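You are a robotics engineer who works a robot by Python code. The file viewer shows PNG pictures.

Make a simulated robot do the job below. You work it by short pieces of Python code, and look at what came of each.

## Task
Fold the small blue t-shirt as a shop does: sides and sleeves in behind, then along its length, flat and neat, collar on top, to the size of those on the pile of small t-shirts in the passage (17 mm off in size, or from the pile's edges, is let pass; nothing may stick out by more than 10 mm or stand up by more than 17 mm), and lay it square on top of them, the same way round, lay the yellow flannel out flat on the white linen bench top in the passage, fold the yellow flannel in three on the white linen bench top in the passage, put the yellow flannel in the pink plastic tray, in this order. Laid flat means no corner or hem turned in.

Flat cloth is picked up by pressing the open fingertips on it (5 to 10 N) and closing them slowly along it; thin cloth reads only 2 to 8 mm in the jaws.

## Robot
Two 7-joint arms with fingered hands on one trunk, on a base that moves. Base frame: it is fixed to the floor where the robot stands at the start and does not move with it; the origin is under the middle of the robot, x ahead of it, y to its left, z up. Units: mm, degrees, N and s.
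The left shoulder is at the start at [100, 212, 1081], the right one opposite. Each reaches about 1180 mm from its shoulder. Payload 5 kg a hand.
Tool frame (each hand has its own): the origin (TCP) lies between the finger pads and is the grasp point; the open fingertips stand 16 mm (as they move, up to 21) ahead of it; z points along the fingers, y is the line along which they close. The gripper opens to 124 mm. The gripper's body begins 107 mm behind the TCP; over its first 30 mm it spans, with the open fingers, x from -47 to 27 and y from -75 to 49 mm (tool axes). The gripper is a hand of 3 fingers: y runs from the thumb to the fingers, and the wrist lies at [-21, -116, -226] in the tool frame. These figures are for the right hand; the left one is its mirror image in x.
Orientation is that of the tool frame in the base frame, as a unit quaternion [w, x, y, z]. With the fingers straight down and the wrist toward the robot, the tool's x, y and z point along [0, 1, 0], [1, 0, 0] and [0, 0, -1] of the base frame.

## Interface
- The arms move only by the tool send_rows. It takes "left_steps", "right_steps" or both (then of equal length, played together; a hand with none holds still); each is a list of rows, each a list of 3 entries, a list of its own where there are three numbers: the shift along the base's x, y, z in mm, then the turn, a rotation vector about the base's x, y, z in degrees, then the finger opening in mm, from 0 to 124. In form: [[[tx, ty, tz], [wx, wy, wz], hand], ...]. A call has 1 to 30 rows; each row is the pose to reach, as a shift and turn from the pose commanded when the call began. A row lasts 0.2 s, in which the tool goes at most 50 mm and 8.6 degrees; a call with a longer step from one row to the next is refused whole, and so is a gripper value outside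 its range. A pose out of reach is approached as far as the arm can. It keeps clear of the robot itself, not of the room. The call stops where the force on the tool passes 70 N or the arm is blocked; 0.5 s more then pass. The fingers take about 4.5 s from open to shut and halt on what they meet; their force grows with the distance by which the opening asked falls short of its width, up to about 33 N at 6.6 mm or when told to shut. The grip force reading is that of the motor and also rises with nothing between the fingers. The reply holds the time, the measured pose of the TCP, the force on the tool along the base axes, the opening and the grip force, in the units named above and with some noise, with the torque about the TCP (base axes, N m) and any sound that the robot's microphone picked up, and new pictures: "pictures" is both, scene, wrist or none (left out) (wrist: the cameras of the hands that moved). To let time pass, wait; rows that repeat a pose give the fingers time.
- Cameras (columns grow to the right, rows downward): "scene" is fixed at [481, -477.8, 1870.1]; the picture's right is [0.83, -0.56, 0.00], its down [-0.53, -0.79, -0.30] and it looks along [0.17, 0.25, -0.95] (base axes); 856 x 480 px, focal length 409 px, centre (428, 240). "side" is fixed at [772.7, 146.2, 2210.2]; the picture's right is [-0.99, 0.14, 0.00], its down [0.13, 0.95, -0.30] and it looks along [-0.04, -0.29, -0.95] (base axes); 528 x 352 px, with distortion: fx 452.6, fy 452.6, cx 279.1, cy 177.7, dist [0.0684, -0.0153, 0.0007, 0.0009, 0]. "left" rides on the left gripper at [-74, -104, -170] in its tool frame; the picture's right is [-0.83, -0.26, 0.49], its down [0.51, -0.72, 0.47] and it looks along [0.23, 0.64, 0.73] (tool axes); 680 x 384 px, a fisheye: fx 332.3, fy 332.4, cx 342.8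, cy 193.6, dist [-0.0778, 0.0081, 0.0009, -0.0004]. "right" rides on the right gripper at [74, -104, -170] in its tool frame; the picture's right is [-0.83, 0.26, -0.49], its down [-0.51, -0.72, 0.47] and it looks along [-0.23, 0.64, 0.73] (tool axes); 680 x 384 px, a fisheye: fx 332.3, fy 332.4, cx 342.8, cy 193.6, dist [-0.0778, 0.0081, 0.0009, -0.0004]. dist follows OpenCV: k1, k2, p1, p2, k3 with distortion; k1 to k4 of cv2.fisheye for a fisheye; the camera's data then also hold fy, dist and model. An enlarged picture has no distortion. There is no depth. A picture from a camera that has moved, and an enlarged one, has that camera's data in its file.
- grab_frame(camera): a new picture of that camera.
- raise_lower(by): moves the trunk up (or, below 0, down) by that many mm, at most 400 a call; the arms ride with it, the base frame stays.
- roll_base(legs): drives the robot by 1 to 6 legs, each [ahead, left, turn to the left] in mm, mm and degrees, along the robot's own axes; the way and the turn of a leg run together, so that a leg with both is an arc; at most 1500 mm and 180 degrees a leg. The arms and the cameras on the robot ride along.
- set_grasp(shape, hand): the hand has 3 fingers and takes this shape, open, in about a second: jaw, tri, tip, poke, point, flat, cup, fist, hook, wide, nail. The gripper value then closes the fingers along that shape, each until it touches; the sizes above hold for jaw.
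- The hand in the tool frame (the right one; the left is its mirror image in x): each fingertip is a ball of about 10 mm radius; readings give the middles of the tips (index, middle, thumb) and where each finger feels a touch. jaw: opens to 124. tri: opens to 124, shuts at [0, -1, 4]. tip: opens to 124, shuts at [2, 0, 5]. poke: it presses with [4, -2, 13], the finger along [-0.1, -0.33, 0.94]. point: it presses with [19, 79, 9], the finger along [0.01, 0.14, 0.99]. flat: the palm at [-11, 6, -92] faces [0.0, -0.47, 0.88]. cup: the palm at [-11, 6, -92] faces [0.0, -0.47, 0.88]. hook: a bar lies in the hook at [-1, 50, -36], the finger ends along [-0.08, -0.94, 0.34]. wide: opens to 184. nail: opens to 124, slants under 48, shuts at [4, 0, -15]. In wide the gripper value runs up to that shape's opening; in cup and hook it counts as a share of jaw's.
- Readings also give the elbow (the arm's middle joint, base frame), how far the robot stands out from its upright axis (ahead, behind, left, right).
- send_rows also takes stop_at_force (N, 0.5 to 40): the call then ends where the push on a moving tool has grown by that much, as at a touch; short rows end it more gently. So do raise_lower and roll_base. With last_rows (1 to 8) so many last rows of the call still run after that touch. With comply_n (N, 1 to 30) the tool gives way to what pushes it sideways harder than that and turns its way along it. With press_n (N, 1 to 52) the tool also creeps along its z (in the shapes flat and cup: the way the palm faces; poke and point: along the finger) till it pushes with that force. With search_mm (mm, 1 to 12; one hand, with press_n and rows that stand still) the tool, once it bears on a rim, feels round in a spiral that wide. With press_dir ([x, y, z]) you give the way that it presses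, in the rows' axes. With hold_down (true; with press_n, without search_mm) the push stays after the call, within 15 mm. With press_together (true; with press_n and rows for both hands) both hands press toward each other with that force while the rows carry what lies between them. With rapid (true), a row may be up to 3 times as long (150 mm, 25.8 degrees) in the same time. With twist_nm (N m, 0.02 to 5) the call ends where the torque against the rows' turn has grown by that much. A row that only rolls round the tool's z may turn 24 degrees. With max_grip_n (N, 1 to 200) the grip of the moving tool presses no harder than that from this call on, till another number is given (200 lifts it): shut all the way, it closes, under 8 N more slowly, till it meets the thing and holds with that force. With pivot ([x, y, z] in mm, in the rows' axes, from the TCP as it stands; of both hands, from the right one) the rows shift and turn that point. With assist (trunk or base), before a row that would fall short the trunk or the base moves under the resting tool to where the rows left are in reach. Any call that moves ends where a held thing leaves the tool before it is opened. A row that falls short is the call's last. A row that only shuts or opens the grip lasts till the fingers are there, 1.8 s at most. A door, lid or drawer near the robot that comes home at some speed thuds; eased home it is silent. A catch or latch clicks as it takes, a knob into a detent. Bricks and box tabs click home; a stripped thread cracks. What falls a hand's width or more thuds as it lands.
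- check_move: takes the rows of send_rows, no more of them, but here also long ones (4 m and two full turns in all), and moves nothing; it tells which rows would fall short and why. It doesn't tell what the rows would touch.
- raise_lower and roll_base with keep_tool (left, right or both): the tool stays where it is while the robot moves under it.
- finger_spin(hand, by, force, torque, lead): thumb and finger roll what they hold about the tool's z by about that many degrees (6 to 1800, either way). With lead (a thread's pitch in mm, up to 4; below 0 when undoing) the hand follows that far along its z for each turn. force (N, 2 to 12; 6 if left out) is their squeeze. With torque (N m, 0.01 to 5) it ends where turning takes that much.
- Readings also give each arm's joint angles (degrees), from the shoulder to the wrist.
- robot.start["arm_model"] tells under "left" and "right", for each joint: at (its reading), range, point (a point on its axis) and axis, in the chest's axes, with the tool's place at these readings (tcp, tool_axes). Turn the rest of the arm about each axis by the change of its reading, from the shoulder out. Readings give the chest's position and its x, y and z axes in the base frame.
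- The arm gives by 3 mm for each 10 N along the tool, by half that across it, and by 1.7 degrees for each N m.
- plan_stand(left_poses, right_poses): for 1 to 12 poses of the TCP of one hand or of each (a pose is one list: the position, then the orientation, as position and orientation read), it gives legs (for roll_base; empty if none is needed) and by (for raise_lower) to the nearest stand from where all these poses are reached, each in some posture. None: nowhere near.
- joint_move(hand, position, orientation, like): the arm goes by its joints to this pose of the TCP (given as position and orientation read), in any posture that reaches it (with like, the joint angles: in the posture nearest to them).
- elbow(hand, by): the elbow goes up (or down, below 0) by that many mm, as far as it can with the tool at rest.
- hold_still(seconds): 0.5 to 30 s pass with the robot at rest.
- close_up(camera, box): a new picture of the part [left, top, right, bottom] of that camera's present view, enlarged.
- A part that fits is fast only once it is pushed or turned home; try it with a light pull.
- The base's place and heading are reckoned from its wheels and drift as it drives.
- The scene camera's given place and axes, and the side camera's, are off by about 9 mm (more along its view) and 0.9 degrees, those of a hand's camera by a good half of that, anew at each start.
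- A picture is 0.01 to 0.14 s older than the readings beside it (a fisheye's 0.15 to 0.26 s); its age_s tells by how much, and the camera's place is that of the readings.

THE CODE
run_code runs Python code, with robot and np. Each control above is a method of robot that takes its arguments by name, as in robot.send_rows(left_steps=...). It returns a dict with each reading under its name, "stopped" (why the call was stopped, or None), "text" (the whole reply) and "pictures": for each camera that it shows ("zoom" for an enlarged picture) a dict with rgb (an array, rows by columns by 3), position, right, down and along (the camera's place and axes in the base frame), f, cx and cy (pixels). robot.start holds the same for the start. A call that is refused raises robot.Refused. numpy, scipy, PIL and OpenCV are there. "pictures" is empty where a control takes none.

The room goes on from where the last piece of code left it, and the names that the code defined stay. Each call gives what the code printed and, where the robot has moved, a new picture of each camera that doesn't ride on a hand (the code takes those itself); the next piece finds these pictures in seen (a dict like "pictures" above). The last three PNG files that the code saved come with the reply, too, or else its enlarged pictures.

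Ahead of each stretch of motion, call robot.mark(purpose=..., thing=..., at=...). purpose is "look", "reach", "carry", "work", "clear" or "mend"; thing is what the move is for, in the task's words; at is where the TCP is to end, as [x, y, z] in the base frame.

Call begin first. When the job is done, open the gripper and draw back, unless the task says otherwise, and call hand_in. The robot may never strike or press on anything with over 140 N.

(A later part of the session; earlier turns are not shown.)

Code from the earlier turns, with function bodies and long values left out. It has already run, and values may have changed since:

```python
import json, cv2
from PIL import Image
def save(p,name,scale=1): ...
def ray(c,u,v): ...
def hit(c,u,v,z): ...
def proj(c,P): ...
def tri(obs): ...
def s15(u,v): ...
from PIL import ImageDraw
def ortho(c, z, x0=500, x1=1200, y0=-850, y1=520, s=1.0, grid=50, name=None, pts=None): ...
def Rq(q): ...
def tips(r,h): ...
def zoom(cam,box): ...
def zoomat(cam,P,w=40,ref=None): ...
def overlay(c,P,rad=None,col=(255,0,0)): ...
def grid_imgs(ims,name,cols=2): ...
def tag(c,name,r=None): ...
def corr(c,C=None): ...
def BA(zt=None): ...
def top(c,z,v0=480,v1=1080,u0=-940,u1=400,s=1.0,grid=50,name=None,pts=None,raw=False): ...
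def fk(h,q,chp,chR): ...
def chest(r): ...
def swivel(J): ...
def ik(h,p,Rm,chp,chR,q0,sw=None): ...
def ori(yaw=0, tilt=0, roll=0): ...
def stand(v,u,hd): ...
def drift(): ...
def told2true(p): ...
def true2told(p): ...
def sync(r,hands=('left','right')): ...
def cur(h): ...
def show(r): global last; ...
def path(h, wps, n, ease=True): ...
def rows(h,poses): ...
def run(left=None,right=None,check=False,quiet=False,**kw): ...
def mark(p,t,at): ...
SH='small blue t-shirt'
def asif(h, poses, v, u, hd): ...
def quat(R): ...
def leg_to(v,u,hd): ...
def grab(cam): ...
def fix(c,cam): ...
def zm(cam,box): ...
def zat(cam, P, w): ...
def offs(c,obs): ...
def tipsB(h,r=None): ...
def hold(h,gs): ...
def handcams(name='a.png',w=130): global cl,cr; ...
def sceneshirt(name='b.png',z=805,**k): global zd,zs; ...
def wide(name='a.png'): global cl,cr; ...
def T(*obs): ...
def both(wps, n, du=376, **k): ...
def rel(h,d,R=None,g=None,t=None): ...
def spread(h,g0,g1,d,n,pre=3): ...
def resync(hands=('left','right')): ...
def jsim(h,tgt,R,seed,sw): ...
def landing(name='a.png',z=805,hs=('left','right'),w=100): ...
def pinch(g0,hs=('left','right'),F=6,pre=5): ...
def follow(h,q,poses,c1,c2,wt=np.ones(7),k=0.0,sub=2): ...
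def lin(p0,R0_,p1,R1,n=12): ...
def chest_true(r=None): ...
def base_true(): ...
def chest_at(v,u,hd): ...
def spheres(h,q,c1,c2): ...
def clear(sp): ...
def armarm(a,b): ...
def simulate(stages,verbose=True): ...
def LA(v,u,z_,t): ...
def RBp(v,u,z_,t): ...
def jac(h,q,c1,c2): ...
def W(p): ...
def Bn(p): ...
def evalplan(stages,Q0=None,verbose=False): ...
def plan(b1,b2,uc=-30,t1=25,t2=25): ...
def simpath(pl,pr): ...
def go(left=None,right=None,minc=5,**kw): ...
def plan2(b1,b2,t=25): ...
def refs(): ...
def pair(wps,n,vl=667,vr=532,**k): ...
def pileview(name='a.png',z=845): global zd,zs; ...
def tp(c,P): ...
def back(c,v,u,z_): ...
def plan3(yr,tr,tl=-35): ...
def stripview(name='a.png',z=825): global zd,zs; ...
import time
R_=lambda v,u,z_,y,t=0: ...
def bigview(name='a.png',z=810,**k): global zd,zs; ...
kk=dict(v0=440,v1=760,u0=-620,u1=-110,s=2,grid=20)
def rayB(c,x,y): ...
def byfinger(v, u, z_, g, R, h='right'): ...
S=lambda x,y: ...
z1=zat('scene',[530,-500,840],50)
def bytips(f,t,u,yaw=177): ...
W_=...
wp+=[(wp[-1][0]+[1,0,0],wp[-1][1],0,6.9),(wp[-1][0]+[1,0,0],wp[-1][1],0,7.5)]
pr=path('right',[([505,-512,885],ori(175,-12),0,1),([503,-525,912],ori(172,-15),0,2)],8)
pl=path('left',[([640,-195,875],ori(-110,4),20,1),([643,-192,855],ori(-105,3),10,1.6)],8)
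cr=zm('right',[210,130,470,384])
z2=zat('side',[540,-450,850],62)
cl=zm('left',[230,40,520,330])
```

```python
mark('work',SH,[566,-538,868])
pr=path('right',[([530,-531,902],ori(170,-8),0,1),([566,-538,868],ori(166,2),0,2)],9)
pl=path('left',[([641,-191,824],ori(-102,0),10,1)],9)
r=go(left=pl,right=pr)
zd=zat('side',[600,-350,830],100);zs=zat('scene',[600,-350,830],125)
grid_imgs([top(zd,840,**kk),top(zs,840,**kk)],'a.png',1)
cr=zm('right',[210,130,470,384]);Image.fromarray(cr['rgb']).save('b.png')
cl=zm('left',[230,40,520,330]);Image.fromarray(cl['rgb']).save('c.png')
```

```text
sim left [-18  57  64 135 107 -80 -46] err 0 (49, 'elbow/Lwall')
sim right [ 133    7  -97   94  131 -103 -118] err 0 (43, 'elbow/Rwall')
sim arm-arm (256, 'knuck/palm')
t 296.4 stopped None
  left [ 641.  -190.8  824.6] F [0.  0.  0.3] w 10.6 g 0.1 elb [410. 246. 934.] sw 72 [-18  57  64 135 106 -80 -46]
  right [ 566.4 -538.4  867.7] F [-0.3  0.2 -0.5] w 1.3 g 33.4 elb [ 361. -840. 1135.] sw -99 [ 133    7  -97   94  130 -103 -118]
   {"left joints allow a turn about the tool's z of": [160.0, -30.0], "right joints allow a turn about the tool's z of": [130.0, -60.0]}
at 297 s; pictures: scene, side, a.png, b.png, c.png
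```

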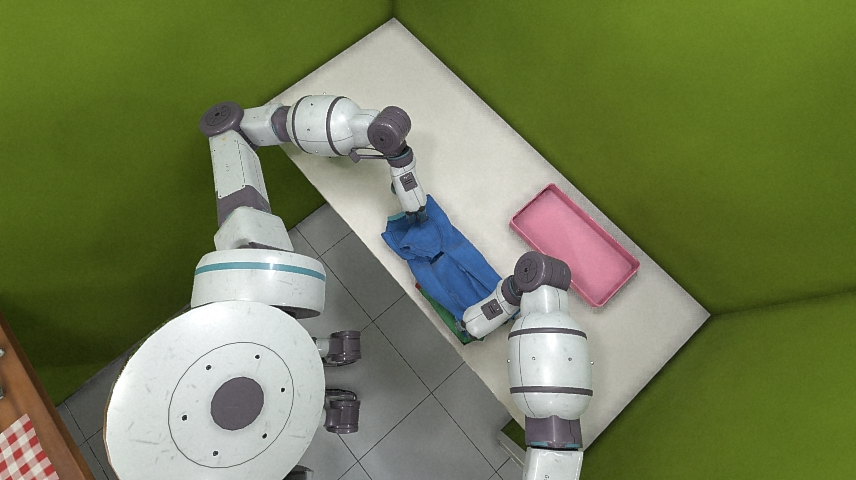

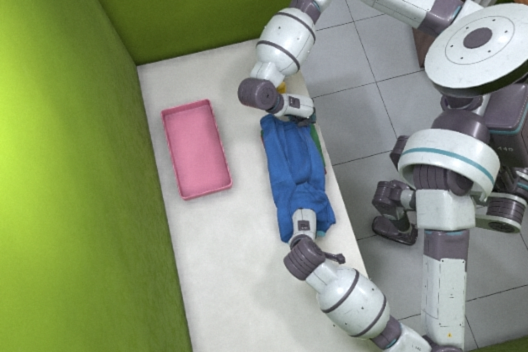

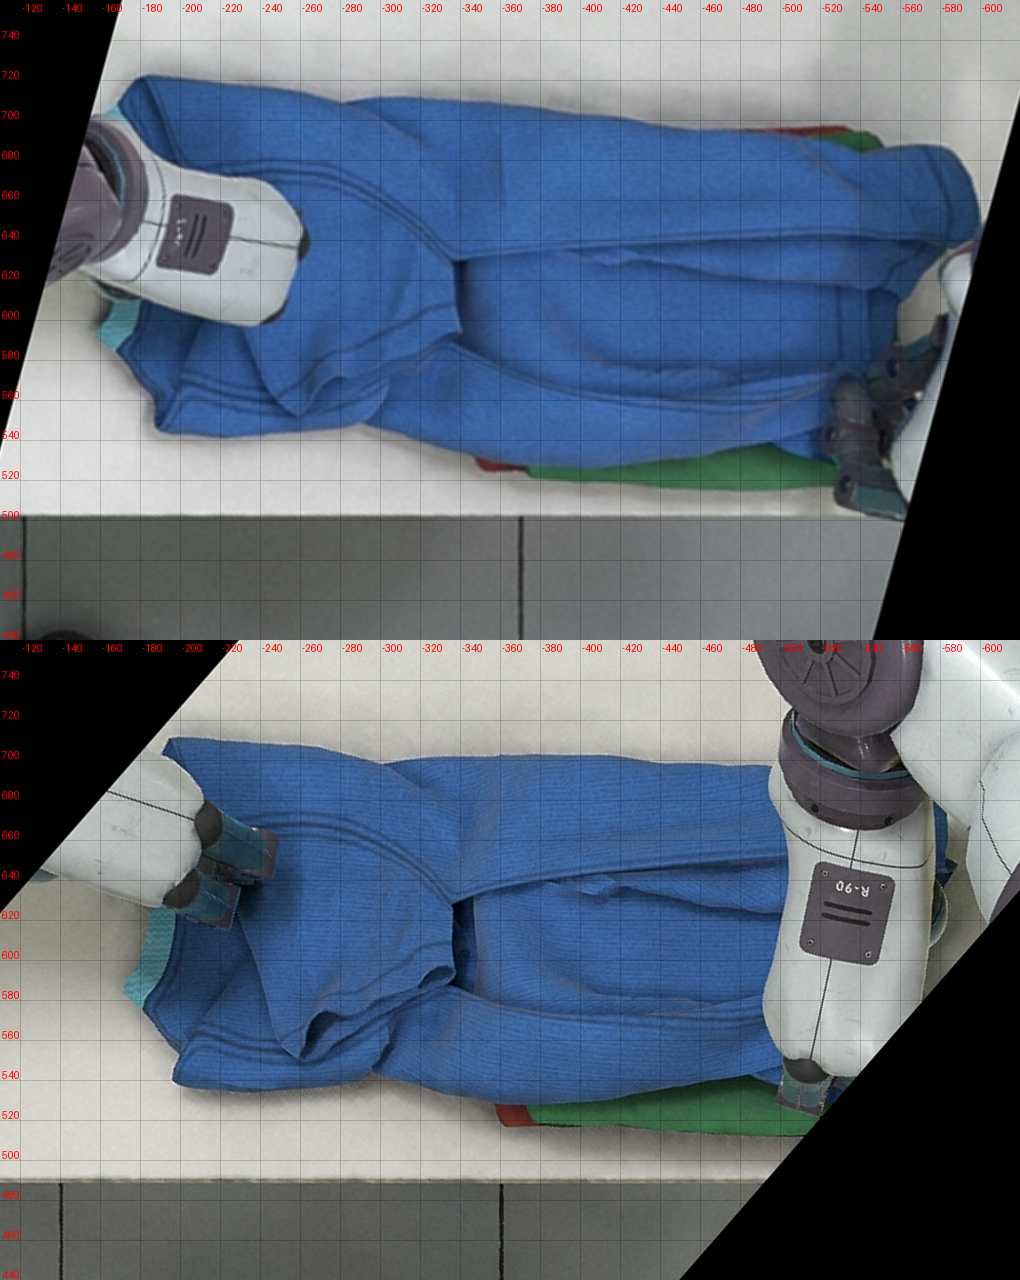

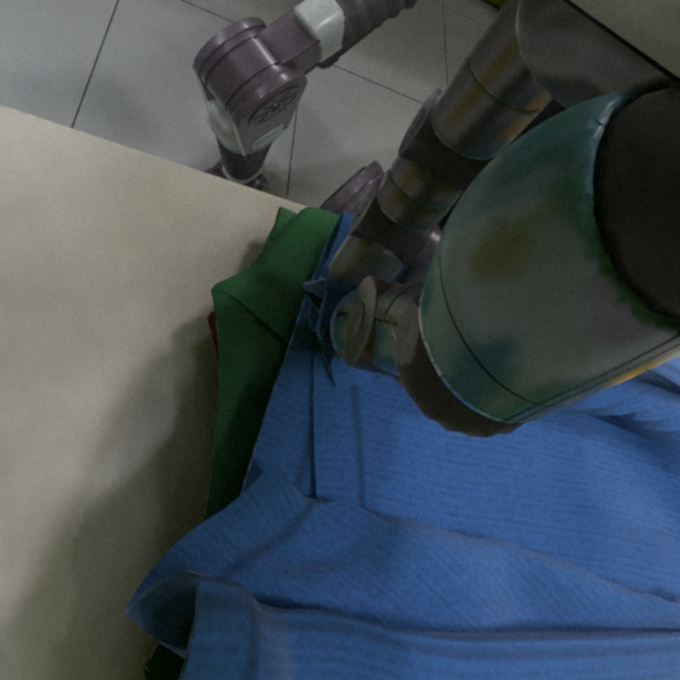

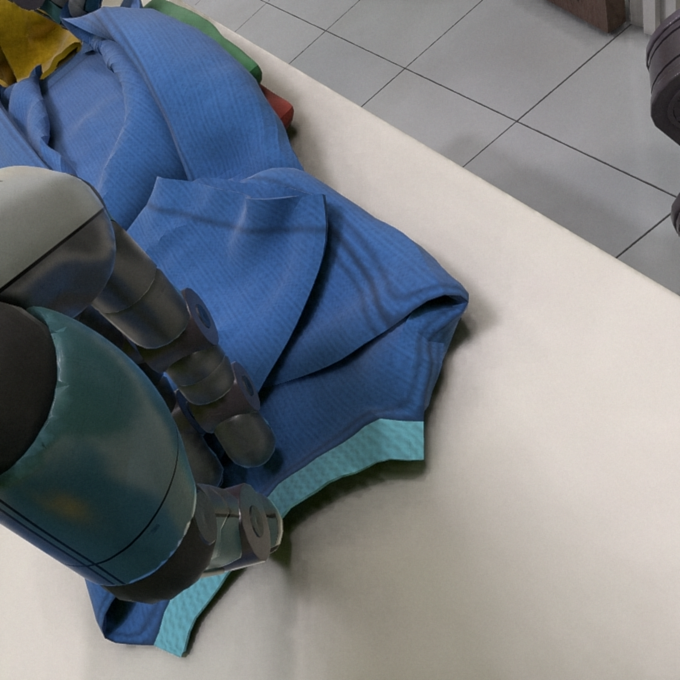

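```python
mark('work',SH,[616,-150,818])
p,R,g=cur('left')
pl=[(p+[0,0,-4],R,g)]*4+[(p+np.array([-25,41,0])*s+[0,0,-4],R,g) for s in np.linspace(0.1,1,9)]
simpath(pl,None)
r=run(left=pl,press_n=4)
zd=zat('side',[600,-350,830],100);zs=zat('scene',[600,-350,830],125)
kk=dict(v0=460,v1=760,u0=-620,u1=-90,s=2,grid=20)
grid_imgs([top(zd,830,**kk),top(zs,830,**kk)],'a.png',1)
cl=zm('left',[230,40,520,330]);Image.fromarray(cl['rgb']).save('c.png')
```

```text
left [-20  50  68 136 108 -85 -50] err 0 (44, 'elbow/Lwall') elb [355. 251. 915.]
right [ 133    7  -97   94  130 -103 -118] err 0 (43, 'elbow/Rwall') elb [ 361. -840. 1135.]
arm-arm (257, 'knuck/palm')
t 299.7 stopped None
  left [ 615.6 -150.2  816.6] F [-0.2 -0.5  3.1] w 12.0 g 0.0 elb [351. 251. 912.] sw 69 [-20  50  67 136 107 -85 -50]
  right [ 566.1 -538.4  868. ] F [-0.3  0.2 -0.1] w 1.3 g 32.5 elb [ 361. -840. 1135.] sw -99 [ 133    7  -97   94  130 -103 -118]
   {"left joints allow a turn about the tool's z of": [120.0, -30.0]}
at 300 s; pictures: scene, side, a.png, c.png
```

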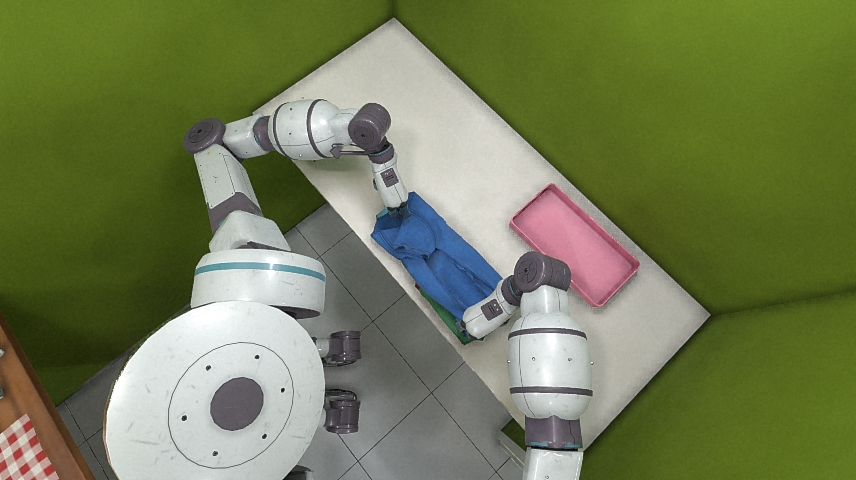

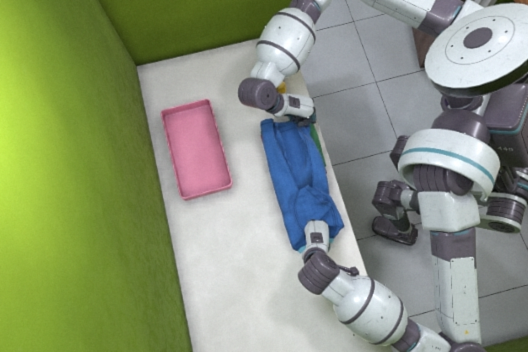

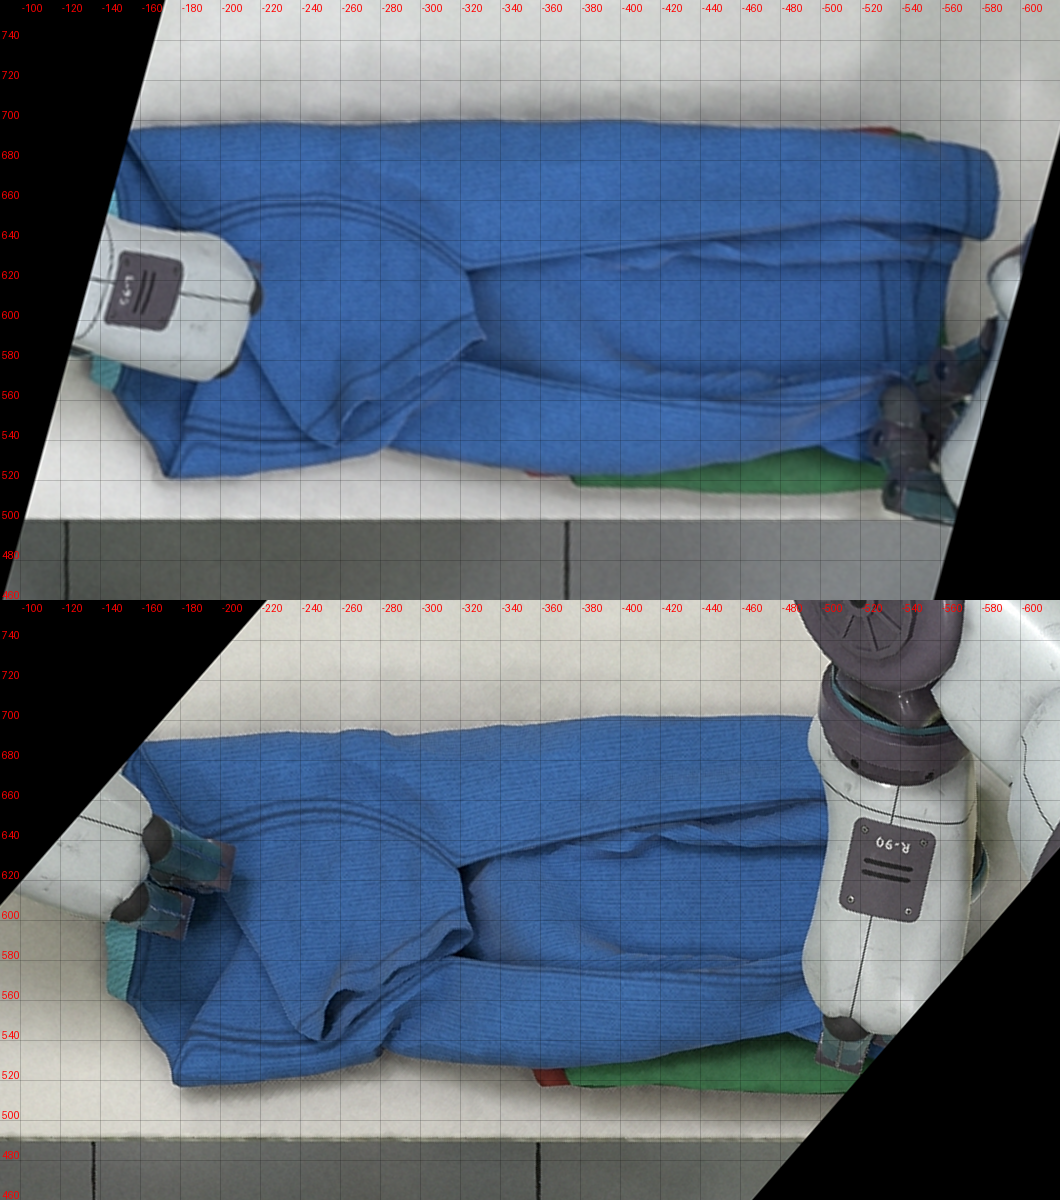

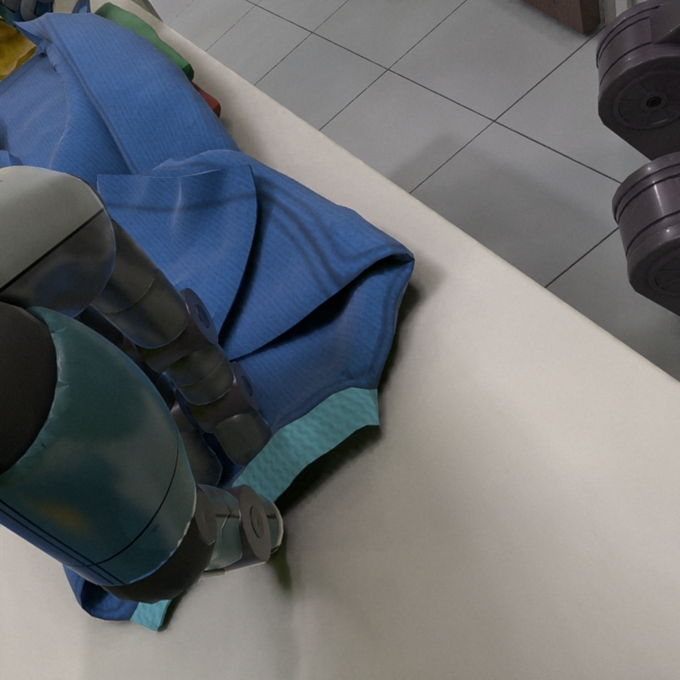

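```python
from scipy import ndimage as ndi
def mosaic(cam,z,v0,v1,u0,u1,w,step):
    return [zat(cam,[v,u,z],w) for u in np.arange(u0+step/2,u1,step) for v in np.linspace(v0+step/2,v1-step/2,max(1,int(np.ceil((v1-v0)/step))))]
def warp(cs,z,V,U):
    P=W(np.stack([V.ravel(),U.ravel(),np.full(V.size,z)],1));acc=np.zeros(V.shape,np.float32);ws=np.zeros(V.shape,np.float32)
    for c,cc,g in cs:
        uv=proj(cc,P).astype(np.float32);x=uv[:,0].reshape(V.shape);y=uv[:,1].reshape(V.shape);H,Wd=g.shape
        w=np.clip(np.minimum(np.minimum(x,Wd-1-x),np.minimum(y,H-1-y))/20,0,1)**2
        acc+=cv2.remap(g,x,y,cv2.INTER_LINEAR)*w;ws+=w
    return acc/np.maximum(ws,1e-6),ws>0.01
def heights(A,B,v0,v1,u0,u1,zs_,name='a.png',s=1.5,win=7,zl=None):
    U,V=np.meshgrid(u1-(np.arange(int((u1-u0)*s))+.5)/s,v1-(np.arange(int((v1-v0)*s))+.5)/s)
    prep=lambda L:[(c,corr(c),np.log(c['rgb'].astype(np.float32).sum(2)+20)) for c in L]
    A,B=prep(A),prep(B);sc=[];G=lambda x,k:cv2.GaussianBlur(x,(0,0),k*s)
    for z in zs_:
        a,ma=warp(A,z,V,U);b,mb=warp(B,z,V,U)
        a=G(a,0.6)-G(a,2.2);b=G(b,0.6)-G(b,2.2);a=a/np.sqrt(G(a*a,2.5)+1e-5);b=b/np.sqrt(G(b*b,2.5)+1e-5)
        sc.append(G(a*b,win)/np.sqrt(G(a*a,win)*G(b*b,win)+1e-6)*(ma&mb))
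    sc=np.array(sc);k=sc.argmax(0);Z=np.array(zs_)[k].astype(float);Q=sc.max(0)
    lo,hi=zl or (zs_[0],zs_[-1])
    col=cv2.applyColorMap(np.clip((Z-lo)/(hi-lo)*255,0,255).astype(np.uint8),cv2.COLORMAP_TURBO)[...,::-1].copy();col[Q<0.25]=60
    im=Image.fromarray(cv2.resize(col,None,fx=2.2/s,fy=2.2/s,interpolation=cv2.INTER_NEAREST));d=ImageDraw.Draw(im)
    for v in range(int(np.ceil(v0/20))*20+0,int(v1),20):
        d.text((1,(v1-v)*2.2-5),str(v),fill=(255,255,255))
        for u in range(int(np.ceil(u0/20))*20,int(u1)-10,20):
            i,j=min(int((v1-v)*s),Z.shape[0]-1),min(int((u1-u)*s),Z.shape[1]-1)
            if Q[i,j]>=0.25: d.text(((u1-u)*2.2-7,(v1-v)*2.2-5),str(int(Z[i,j])-800),fill=(0,0,0))
    for u in range(int(np.ceil(u0/40))*40,int(u1),40): d.text(((u1-u)*2.2-10,0),str(u),fill=(255,255,255))
    im.save(name);return Z,Q,V,U
t0=time.time()
A=mosaic('scene',835,510,710,-600,-140,55,120);B=mosaic('side',835,510,710,-600,-140,44,120)
Z,Q,V,U=heights(A,B,490,730,-610,-130,np.arange(800,890,2.0),s=1.2,win=6)
print(time.time()-t0,np.percentile(Q,[25,50,75]))
```

```text
14.510138034820557 [0.28852432 0.44472317 0.60304481]
at 300 s; pictures: a.png
```

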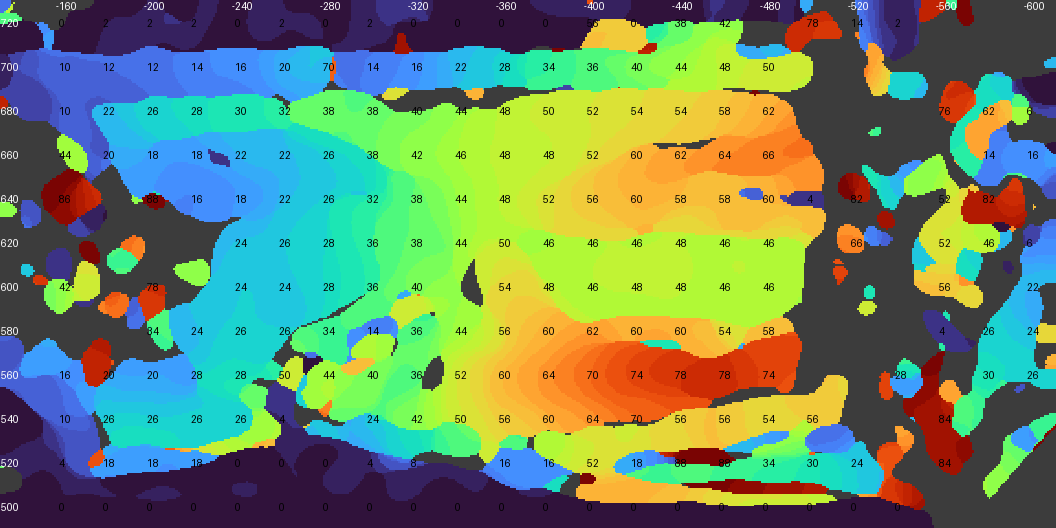

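```python
mark('work',SH,[535,-215,890])
pr=path('right',[([562,-538,867],ori(165,0),12,1),([556,-536,868],ori(160,0),22,2),([549,-485,869],ori(136,0),22,4),([546,-425,869],ori(112,0),22,6),([546,-368,866],ori(95,0),24,7.6),([542,-325,885],ori(91,0),30,8.6),([530,-235,900],ori(90,0),44,10.4)],28,ease=False)
p,R,g=cur('left')
pl=path('left',[(p,R,10,7.2),(p+[6,2,25],R,20,8.3),([685,-135,890],ori(-92,0),44,10.4)],28,ease=False)
r=go(left=pl,right=pr)
A=mosaic('scene',835,510,710,-600,-120,55,120);B=mosaic('side',835,510,710,-600,-120,44,120)
Z,Q,V,U=heights(A,B,490,730,-610,-110,np.arange(800,890,2.0),s=1.0,win=6)
cl=zm('left',[190,110,490,384]);cr=zm('right',[190,110,490,384])
grid_imgs([top(c,808,v0=490,v1=730,u0=-280,u1=-90,s=3,grid=20) for c in (cl,cr)],'b.png')
zd=zat('side',[600,-350,830],100);zs=zat('scene',[600,-350,830],125)
grid_imgs([top(zd,840,**kk),top(zs,840,**kk)],'c.png',1)
```

```text
sim left [-18  56  75 129 110 -87 -41] err 0 (45, 'elbow/Lwall')
sim right [ 150   -5 -101  113  126  -36  -29] err 0 (44, 'elbow/Rwall')
sim arm-arm (81, 'knuck/knuck')
t 306.2 stopped None
  left [ 684.4 -135.3  889. ] F [-0.2  0.1  0.3] w 42.9 g 0.0 elb [409. 248. 937.] sw 66 [-18  57  75 128 111 -87 -41]
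  right [ 530.5 -234.6  900.8] F [-0.2  0.2 -0.4] w 43.3 g 0.1 elb [ 397. -747. 1248.] sw -113 [148  -4 -99 113 121 -38 -25]
   {"left joints allow a turn about the tool's z of": [90.0, -50.0], "right joints allow a turn about the tool's z of": [20.0, -90.0]}
at 306 s; pictures: scene, side, a.png, b.png, c.png
```

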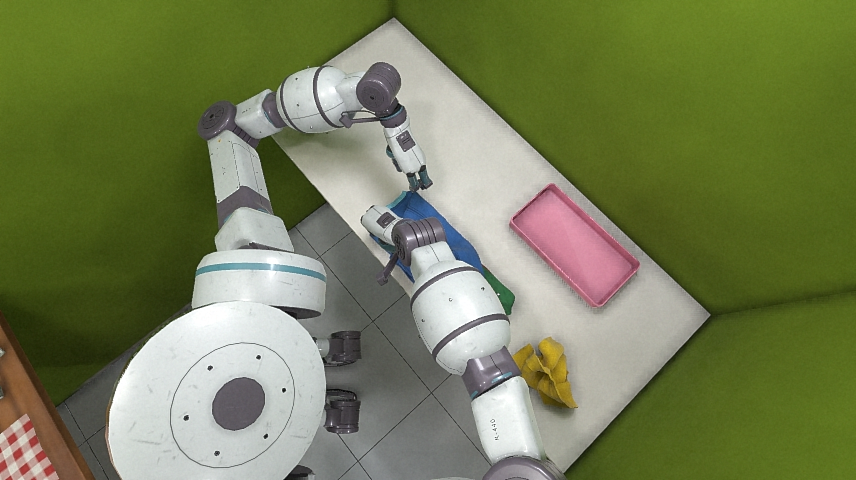

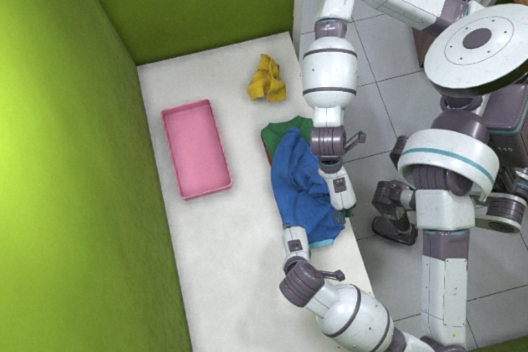

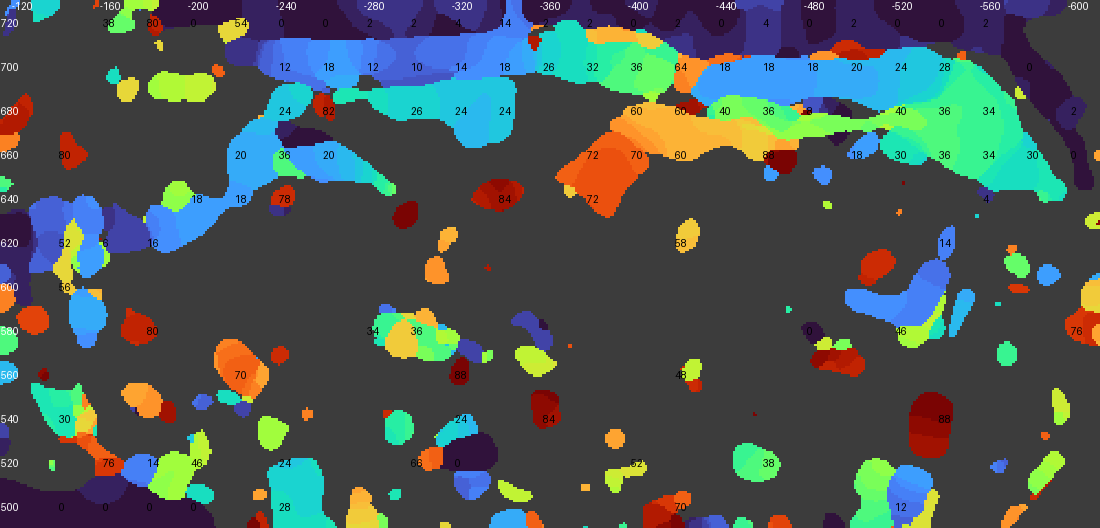

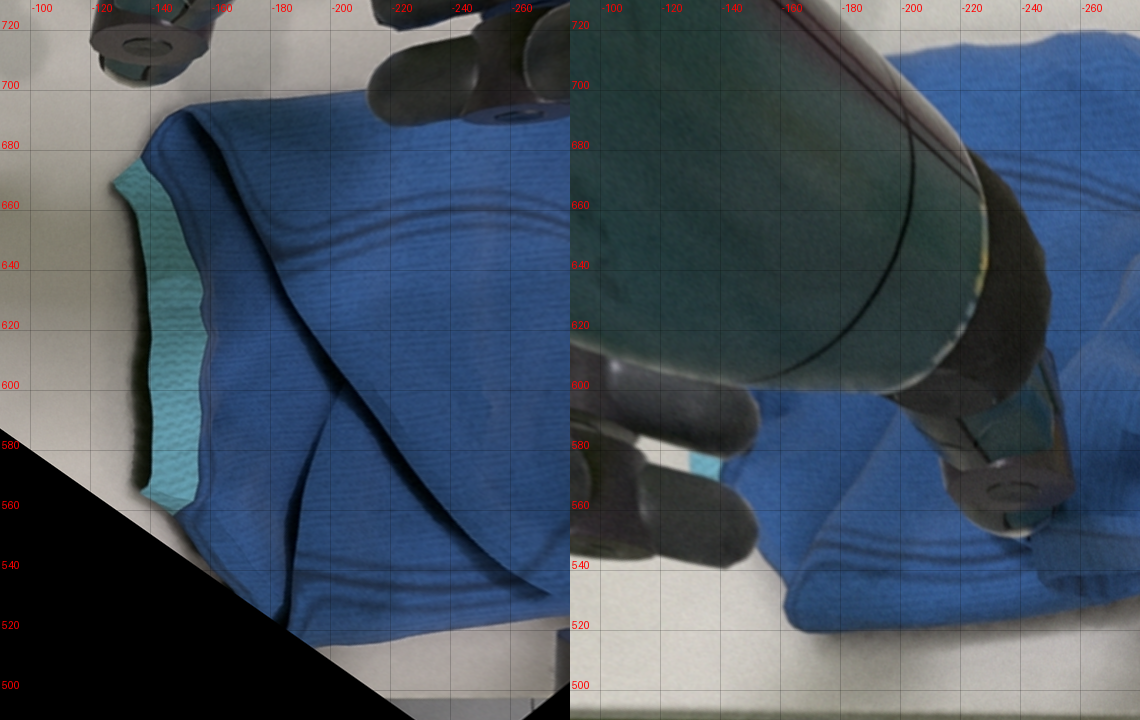

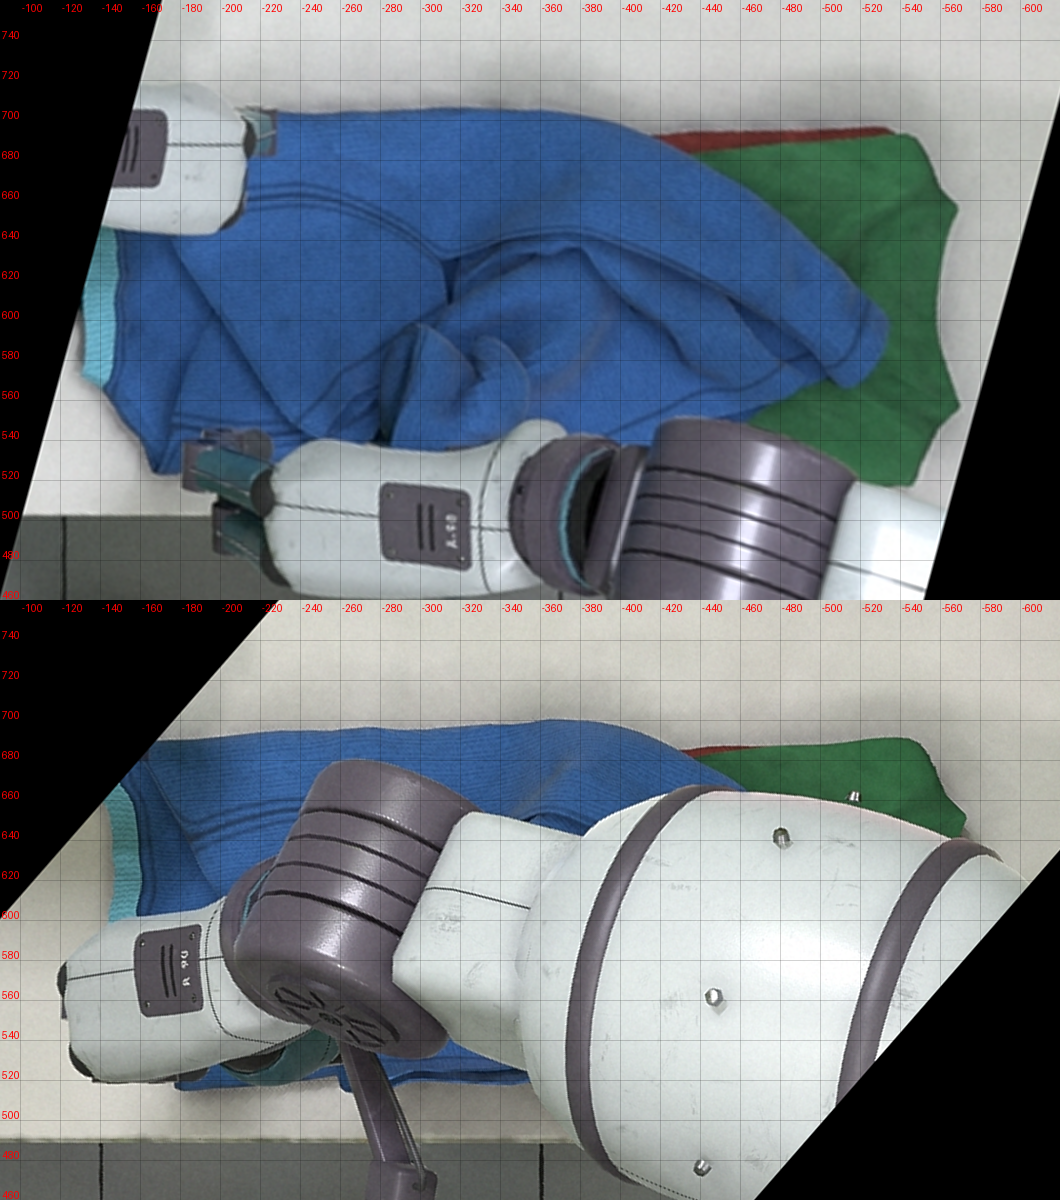

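```python
z2=zat('side',[590,-400,850],62);Image.fromarray(z2['rgb']).resize((1056,708),Image.LANCZOS).save('a.png')
cr=zm('right',[250,130,680,384]);Image.fromarray(cr['rgb']).save('b.png')
cl=zat('left',[580,-380,850],70);Image.fromarray(cl['rgb']).save('c.png')
```

```text
at 306 s; pictures: a.png, b.png, c.png
```

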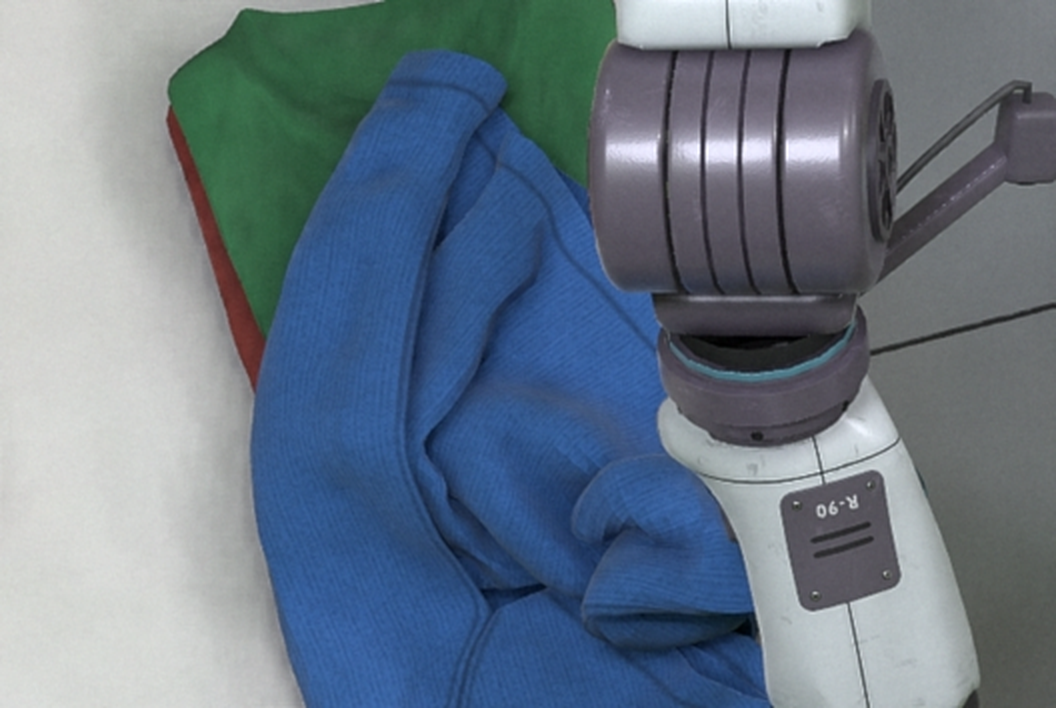

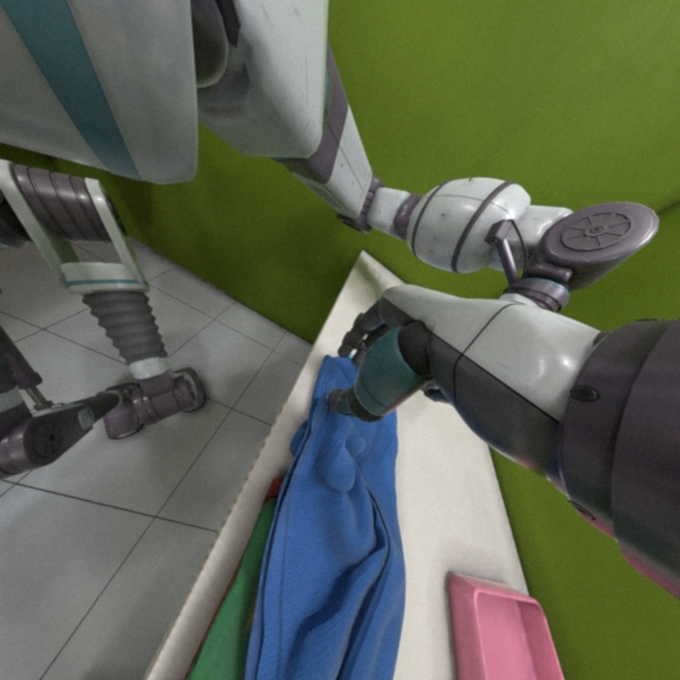

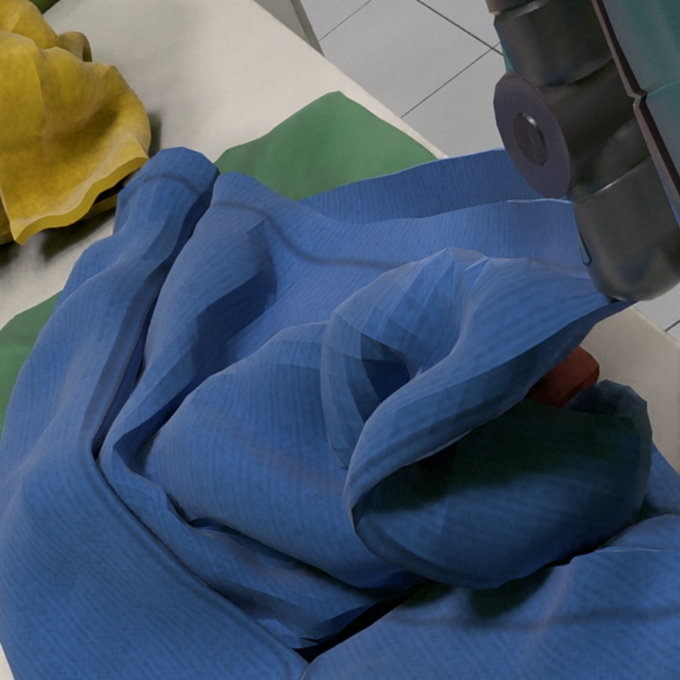

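```python
cr=zm('right',[280,200,400,320]);Image.fromarray(cr['rgb']).save('a.png')
th=tipsB('right')[2];print(tipsB('right').round())
cl=zat('left',th+[0,-10,-15],32);Image.fromarray(cl['rgb']).save('b.png')
z1=zat('scene',th,40);Image.fromarray(z1['rgb']).save('c.png')
```

```text
[[ 522. -203.  895.]
 [ 547. -204.  895.]
 [ 530. -267.  898.]]
at 306 s; pictures: a.png, b.png, c.png
```

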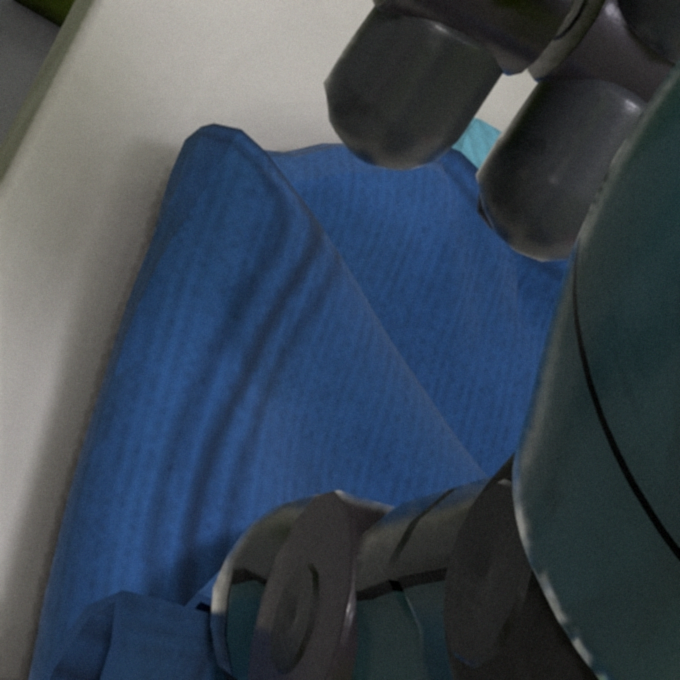

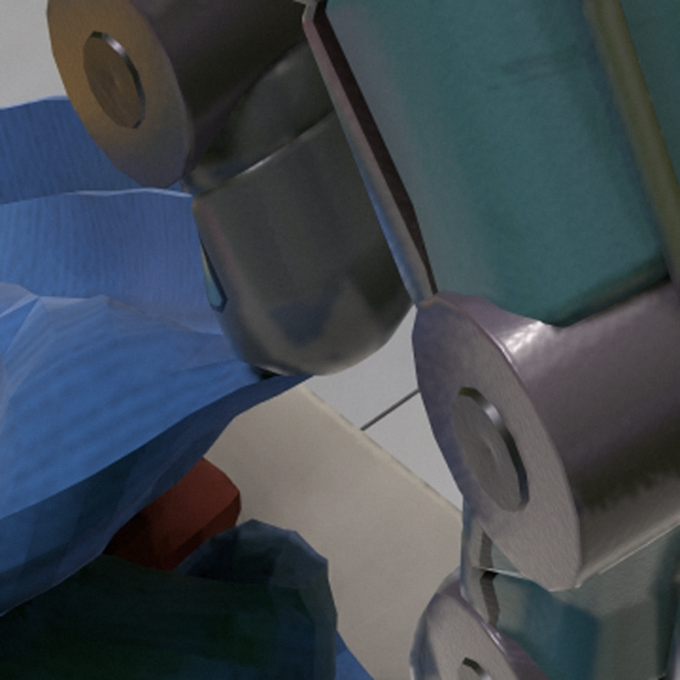

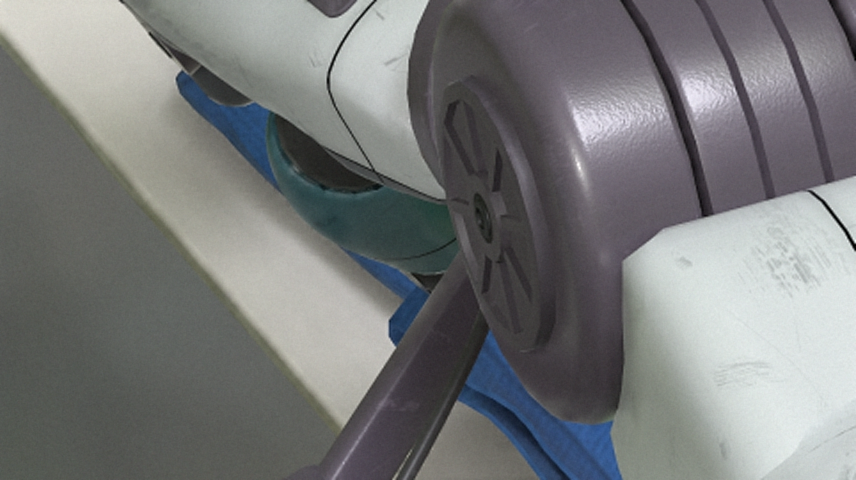

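```python
print(T((cl,305,378),(cr,205,603)))
mark('mend',SH,[534,-276,893])
pr=path('right',[([531,-242,908],ori(92,-12),44,1),([533,-266,905],ori(95,-26),46,2),([534,-276,893],ori(96,-32),46,2.7)],11)
pl=path('left',[([650,-160,860],ori(-100,0),22,1),([630,-166,824],ori(-102,0),12,2)],11)
r=go(left=pl,right=pr);print(tipsB('right').round())
cr=zm('right',[250,150,430,340]);Image.fromarray(cr['rgb']).save('a.png')
cl=zat('left',[535,-285,880],60);Image.fromarray(cl['rgb']).save('b.png')
z2=zat('side',[560,-340,870],55);Image.fromarray(z2['rgb']).resize((1056,708),Image.LANCZOS).save('c.png')
```

```text
(array([ 527.9, -271.8,  883.8]), [5.8, 5.8])
sim left [-19  53  67 135 108 -83 -48] err 0 (46, 'elbow/Lwall')
sim right [ 162  -17 -101  107  122  -58  -25] err 0 (107, 'elbow/Rwall')
sim arm-arm (38, 'knuck/knuck')
t 308.9 stopped None
  left [ 630.9 -165.2  824.4] F [-0.4  0.2  0.3] w 12.2 g 0.1 elb [383. 249. 924.] sw 70 [-19  54  67 135 108 -83 -48]
  right [ 533.3 -276.3  892.6] F [ 0.5  1.5 -2. ] w 45.8 g 0.2 elb [ 440. -673. 1226.] sw -109 [145 -15 -92 107 107 -74 -16]
   {"left joints allow a turn about the tool's z of": [110.0, -30.0], "right joints allow a turn about the tool's z of": [60.0, -40.0]}
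[[ 523. -253.  872.]
 [ 547. -249.  871.]
 [ 536. -307.  909.]]
at 309 s; pictures: scene, side, a.png, b.png, c.png
```

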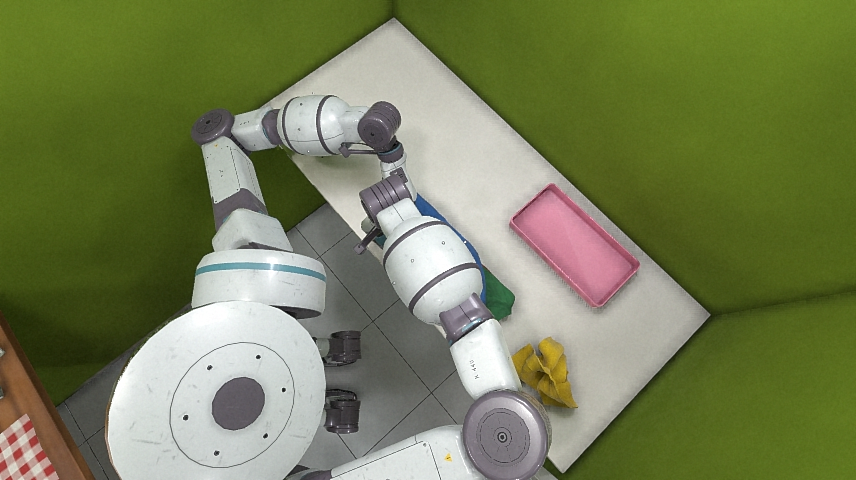

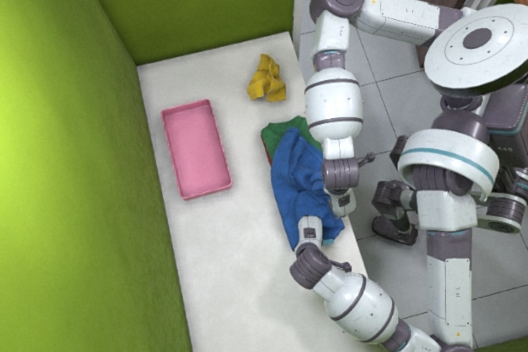

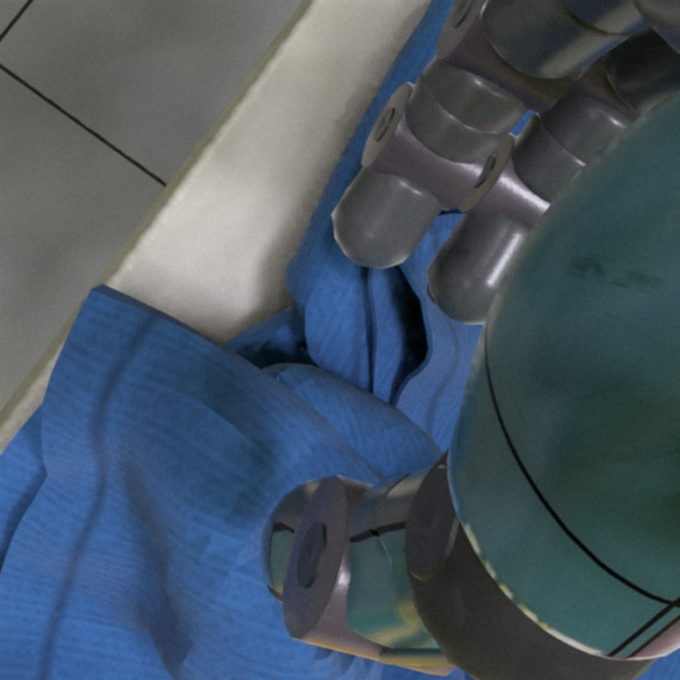

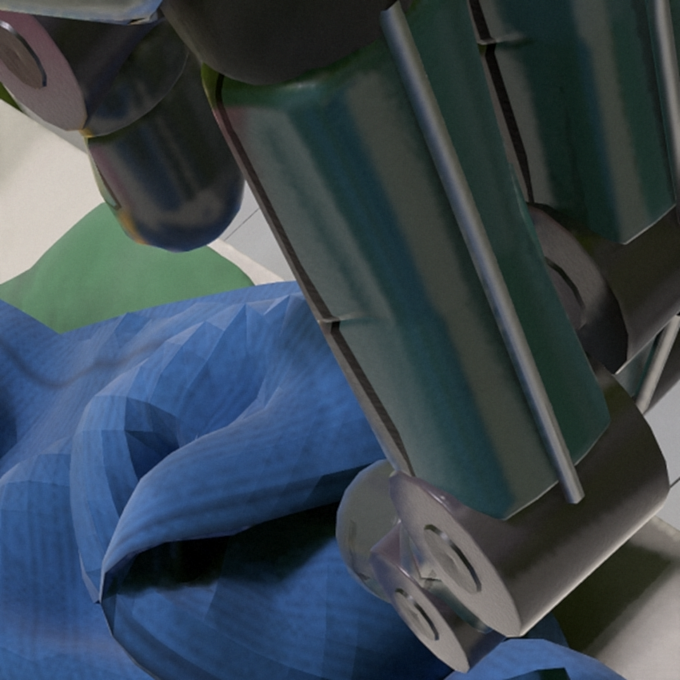

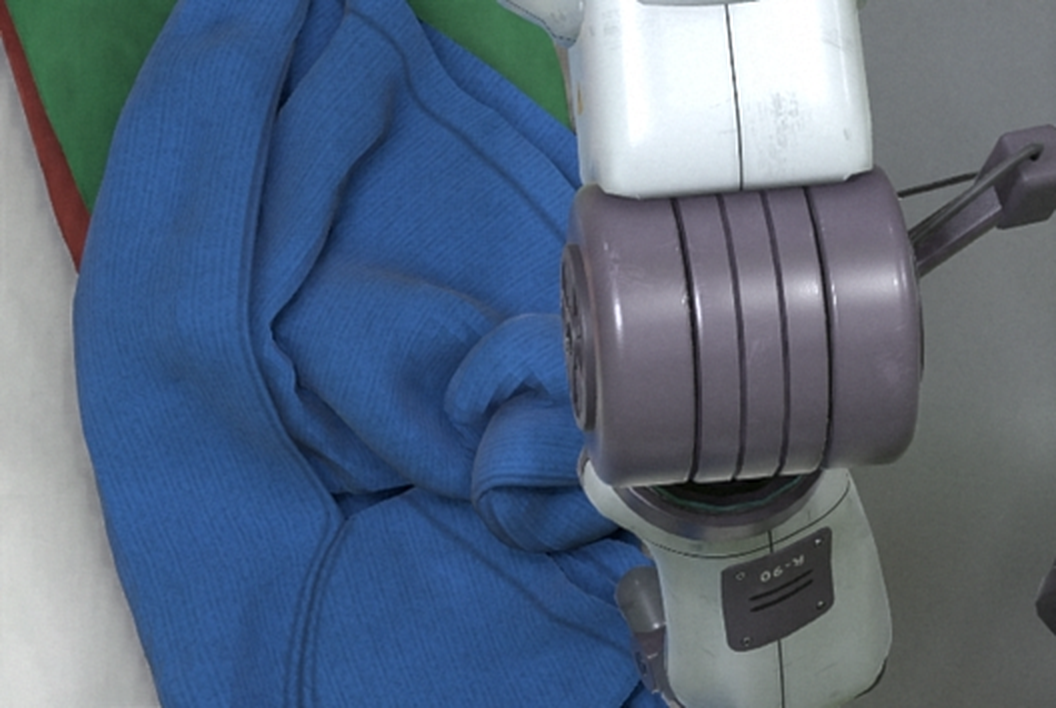

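```python
o,d=rayB(cr,97,288)
cl2=zat('left',[510,-290,860],70)
im=Image.fromarray(cl2['rgb']);dr=ImageDraw.Draw(im)
for zz in (830,840,850,860,870,880,890):
    P=o+d*(zz-o[2])/d[2];x,y=proj(corr(cl2),W(P))[0];print(P.round(),round(x),round(y));dr.ellipse([x-3,y-3,x+3,y+3],outline=(255,0,0));dr.text((x+5,y),str(zz),fill=(255,255,0))
o2,d2=rayB(cr,260,368)
for zz in (830,840,850,860,870,880,890):
    P=o2+d2*(zz-o2[2])/d2[2];x,y=proj(corr(cl2),W(P))[0];print('edge',P.round());dr.ellipse([x-3,y-3,x+3,y+3],outline=(0,255,0));dr.text((x+5,y),str(zz),fill=(0,255,0))
im.save('a.png')
z1=zat('scene',[505,-290,860],45);Image.fromarray(z1['rgb']).save('b.png')
```

```text
[ 486. -300.  830.] 459 401
[ 485. -299.  840.] 447 357
[ 484. -299.  850.] 434 311
[ 483. -298.  860.] 420 263
[ 482. -297.  870.] 405 211
[ 481. -297.  880.] 390 156
[ 480. -296.  890.] 373 97
edge [ 530. -294.  830.]
edge [ 527. -293.  840.]
edge [ 524. -293.  850.]
edge [ 522. -293.  860.]
edge [ 519. -292.  870.]
edge [ 516. -292.  880.]
edge [ 513. -291.  890.]
at 309 s; pictures: a.png, b.png
```

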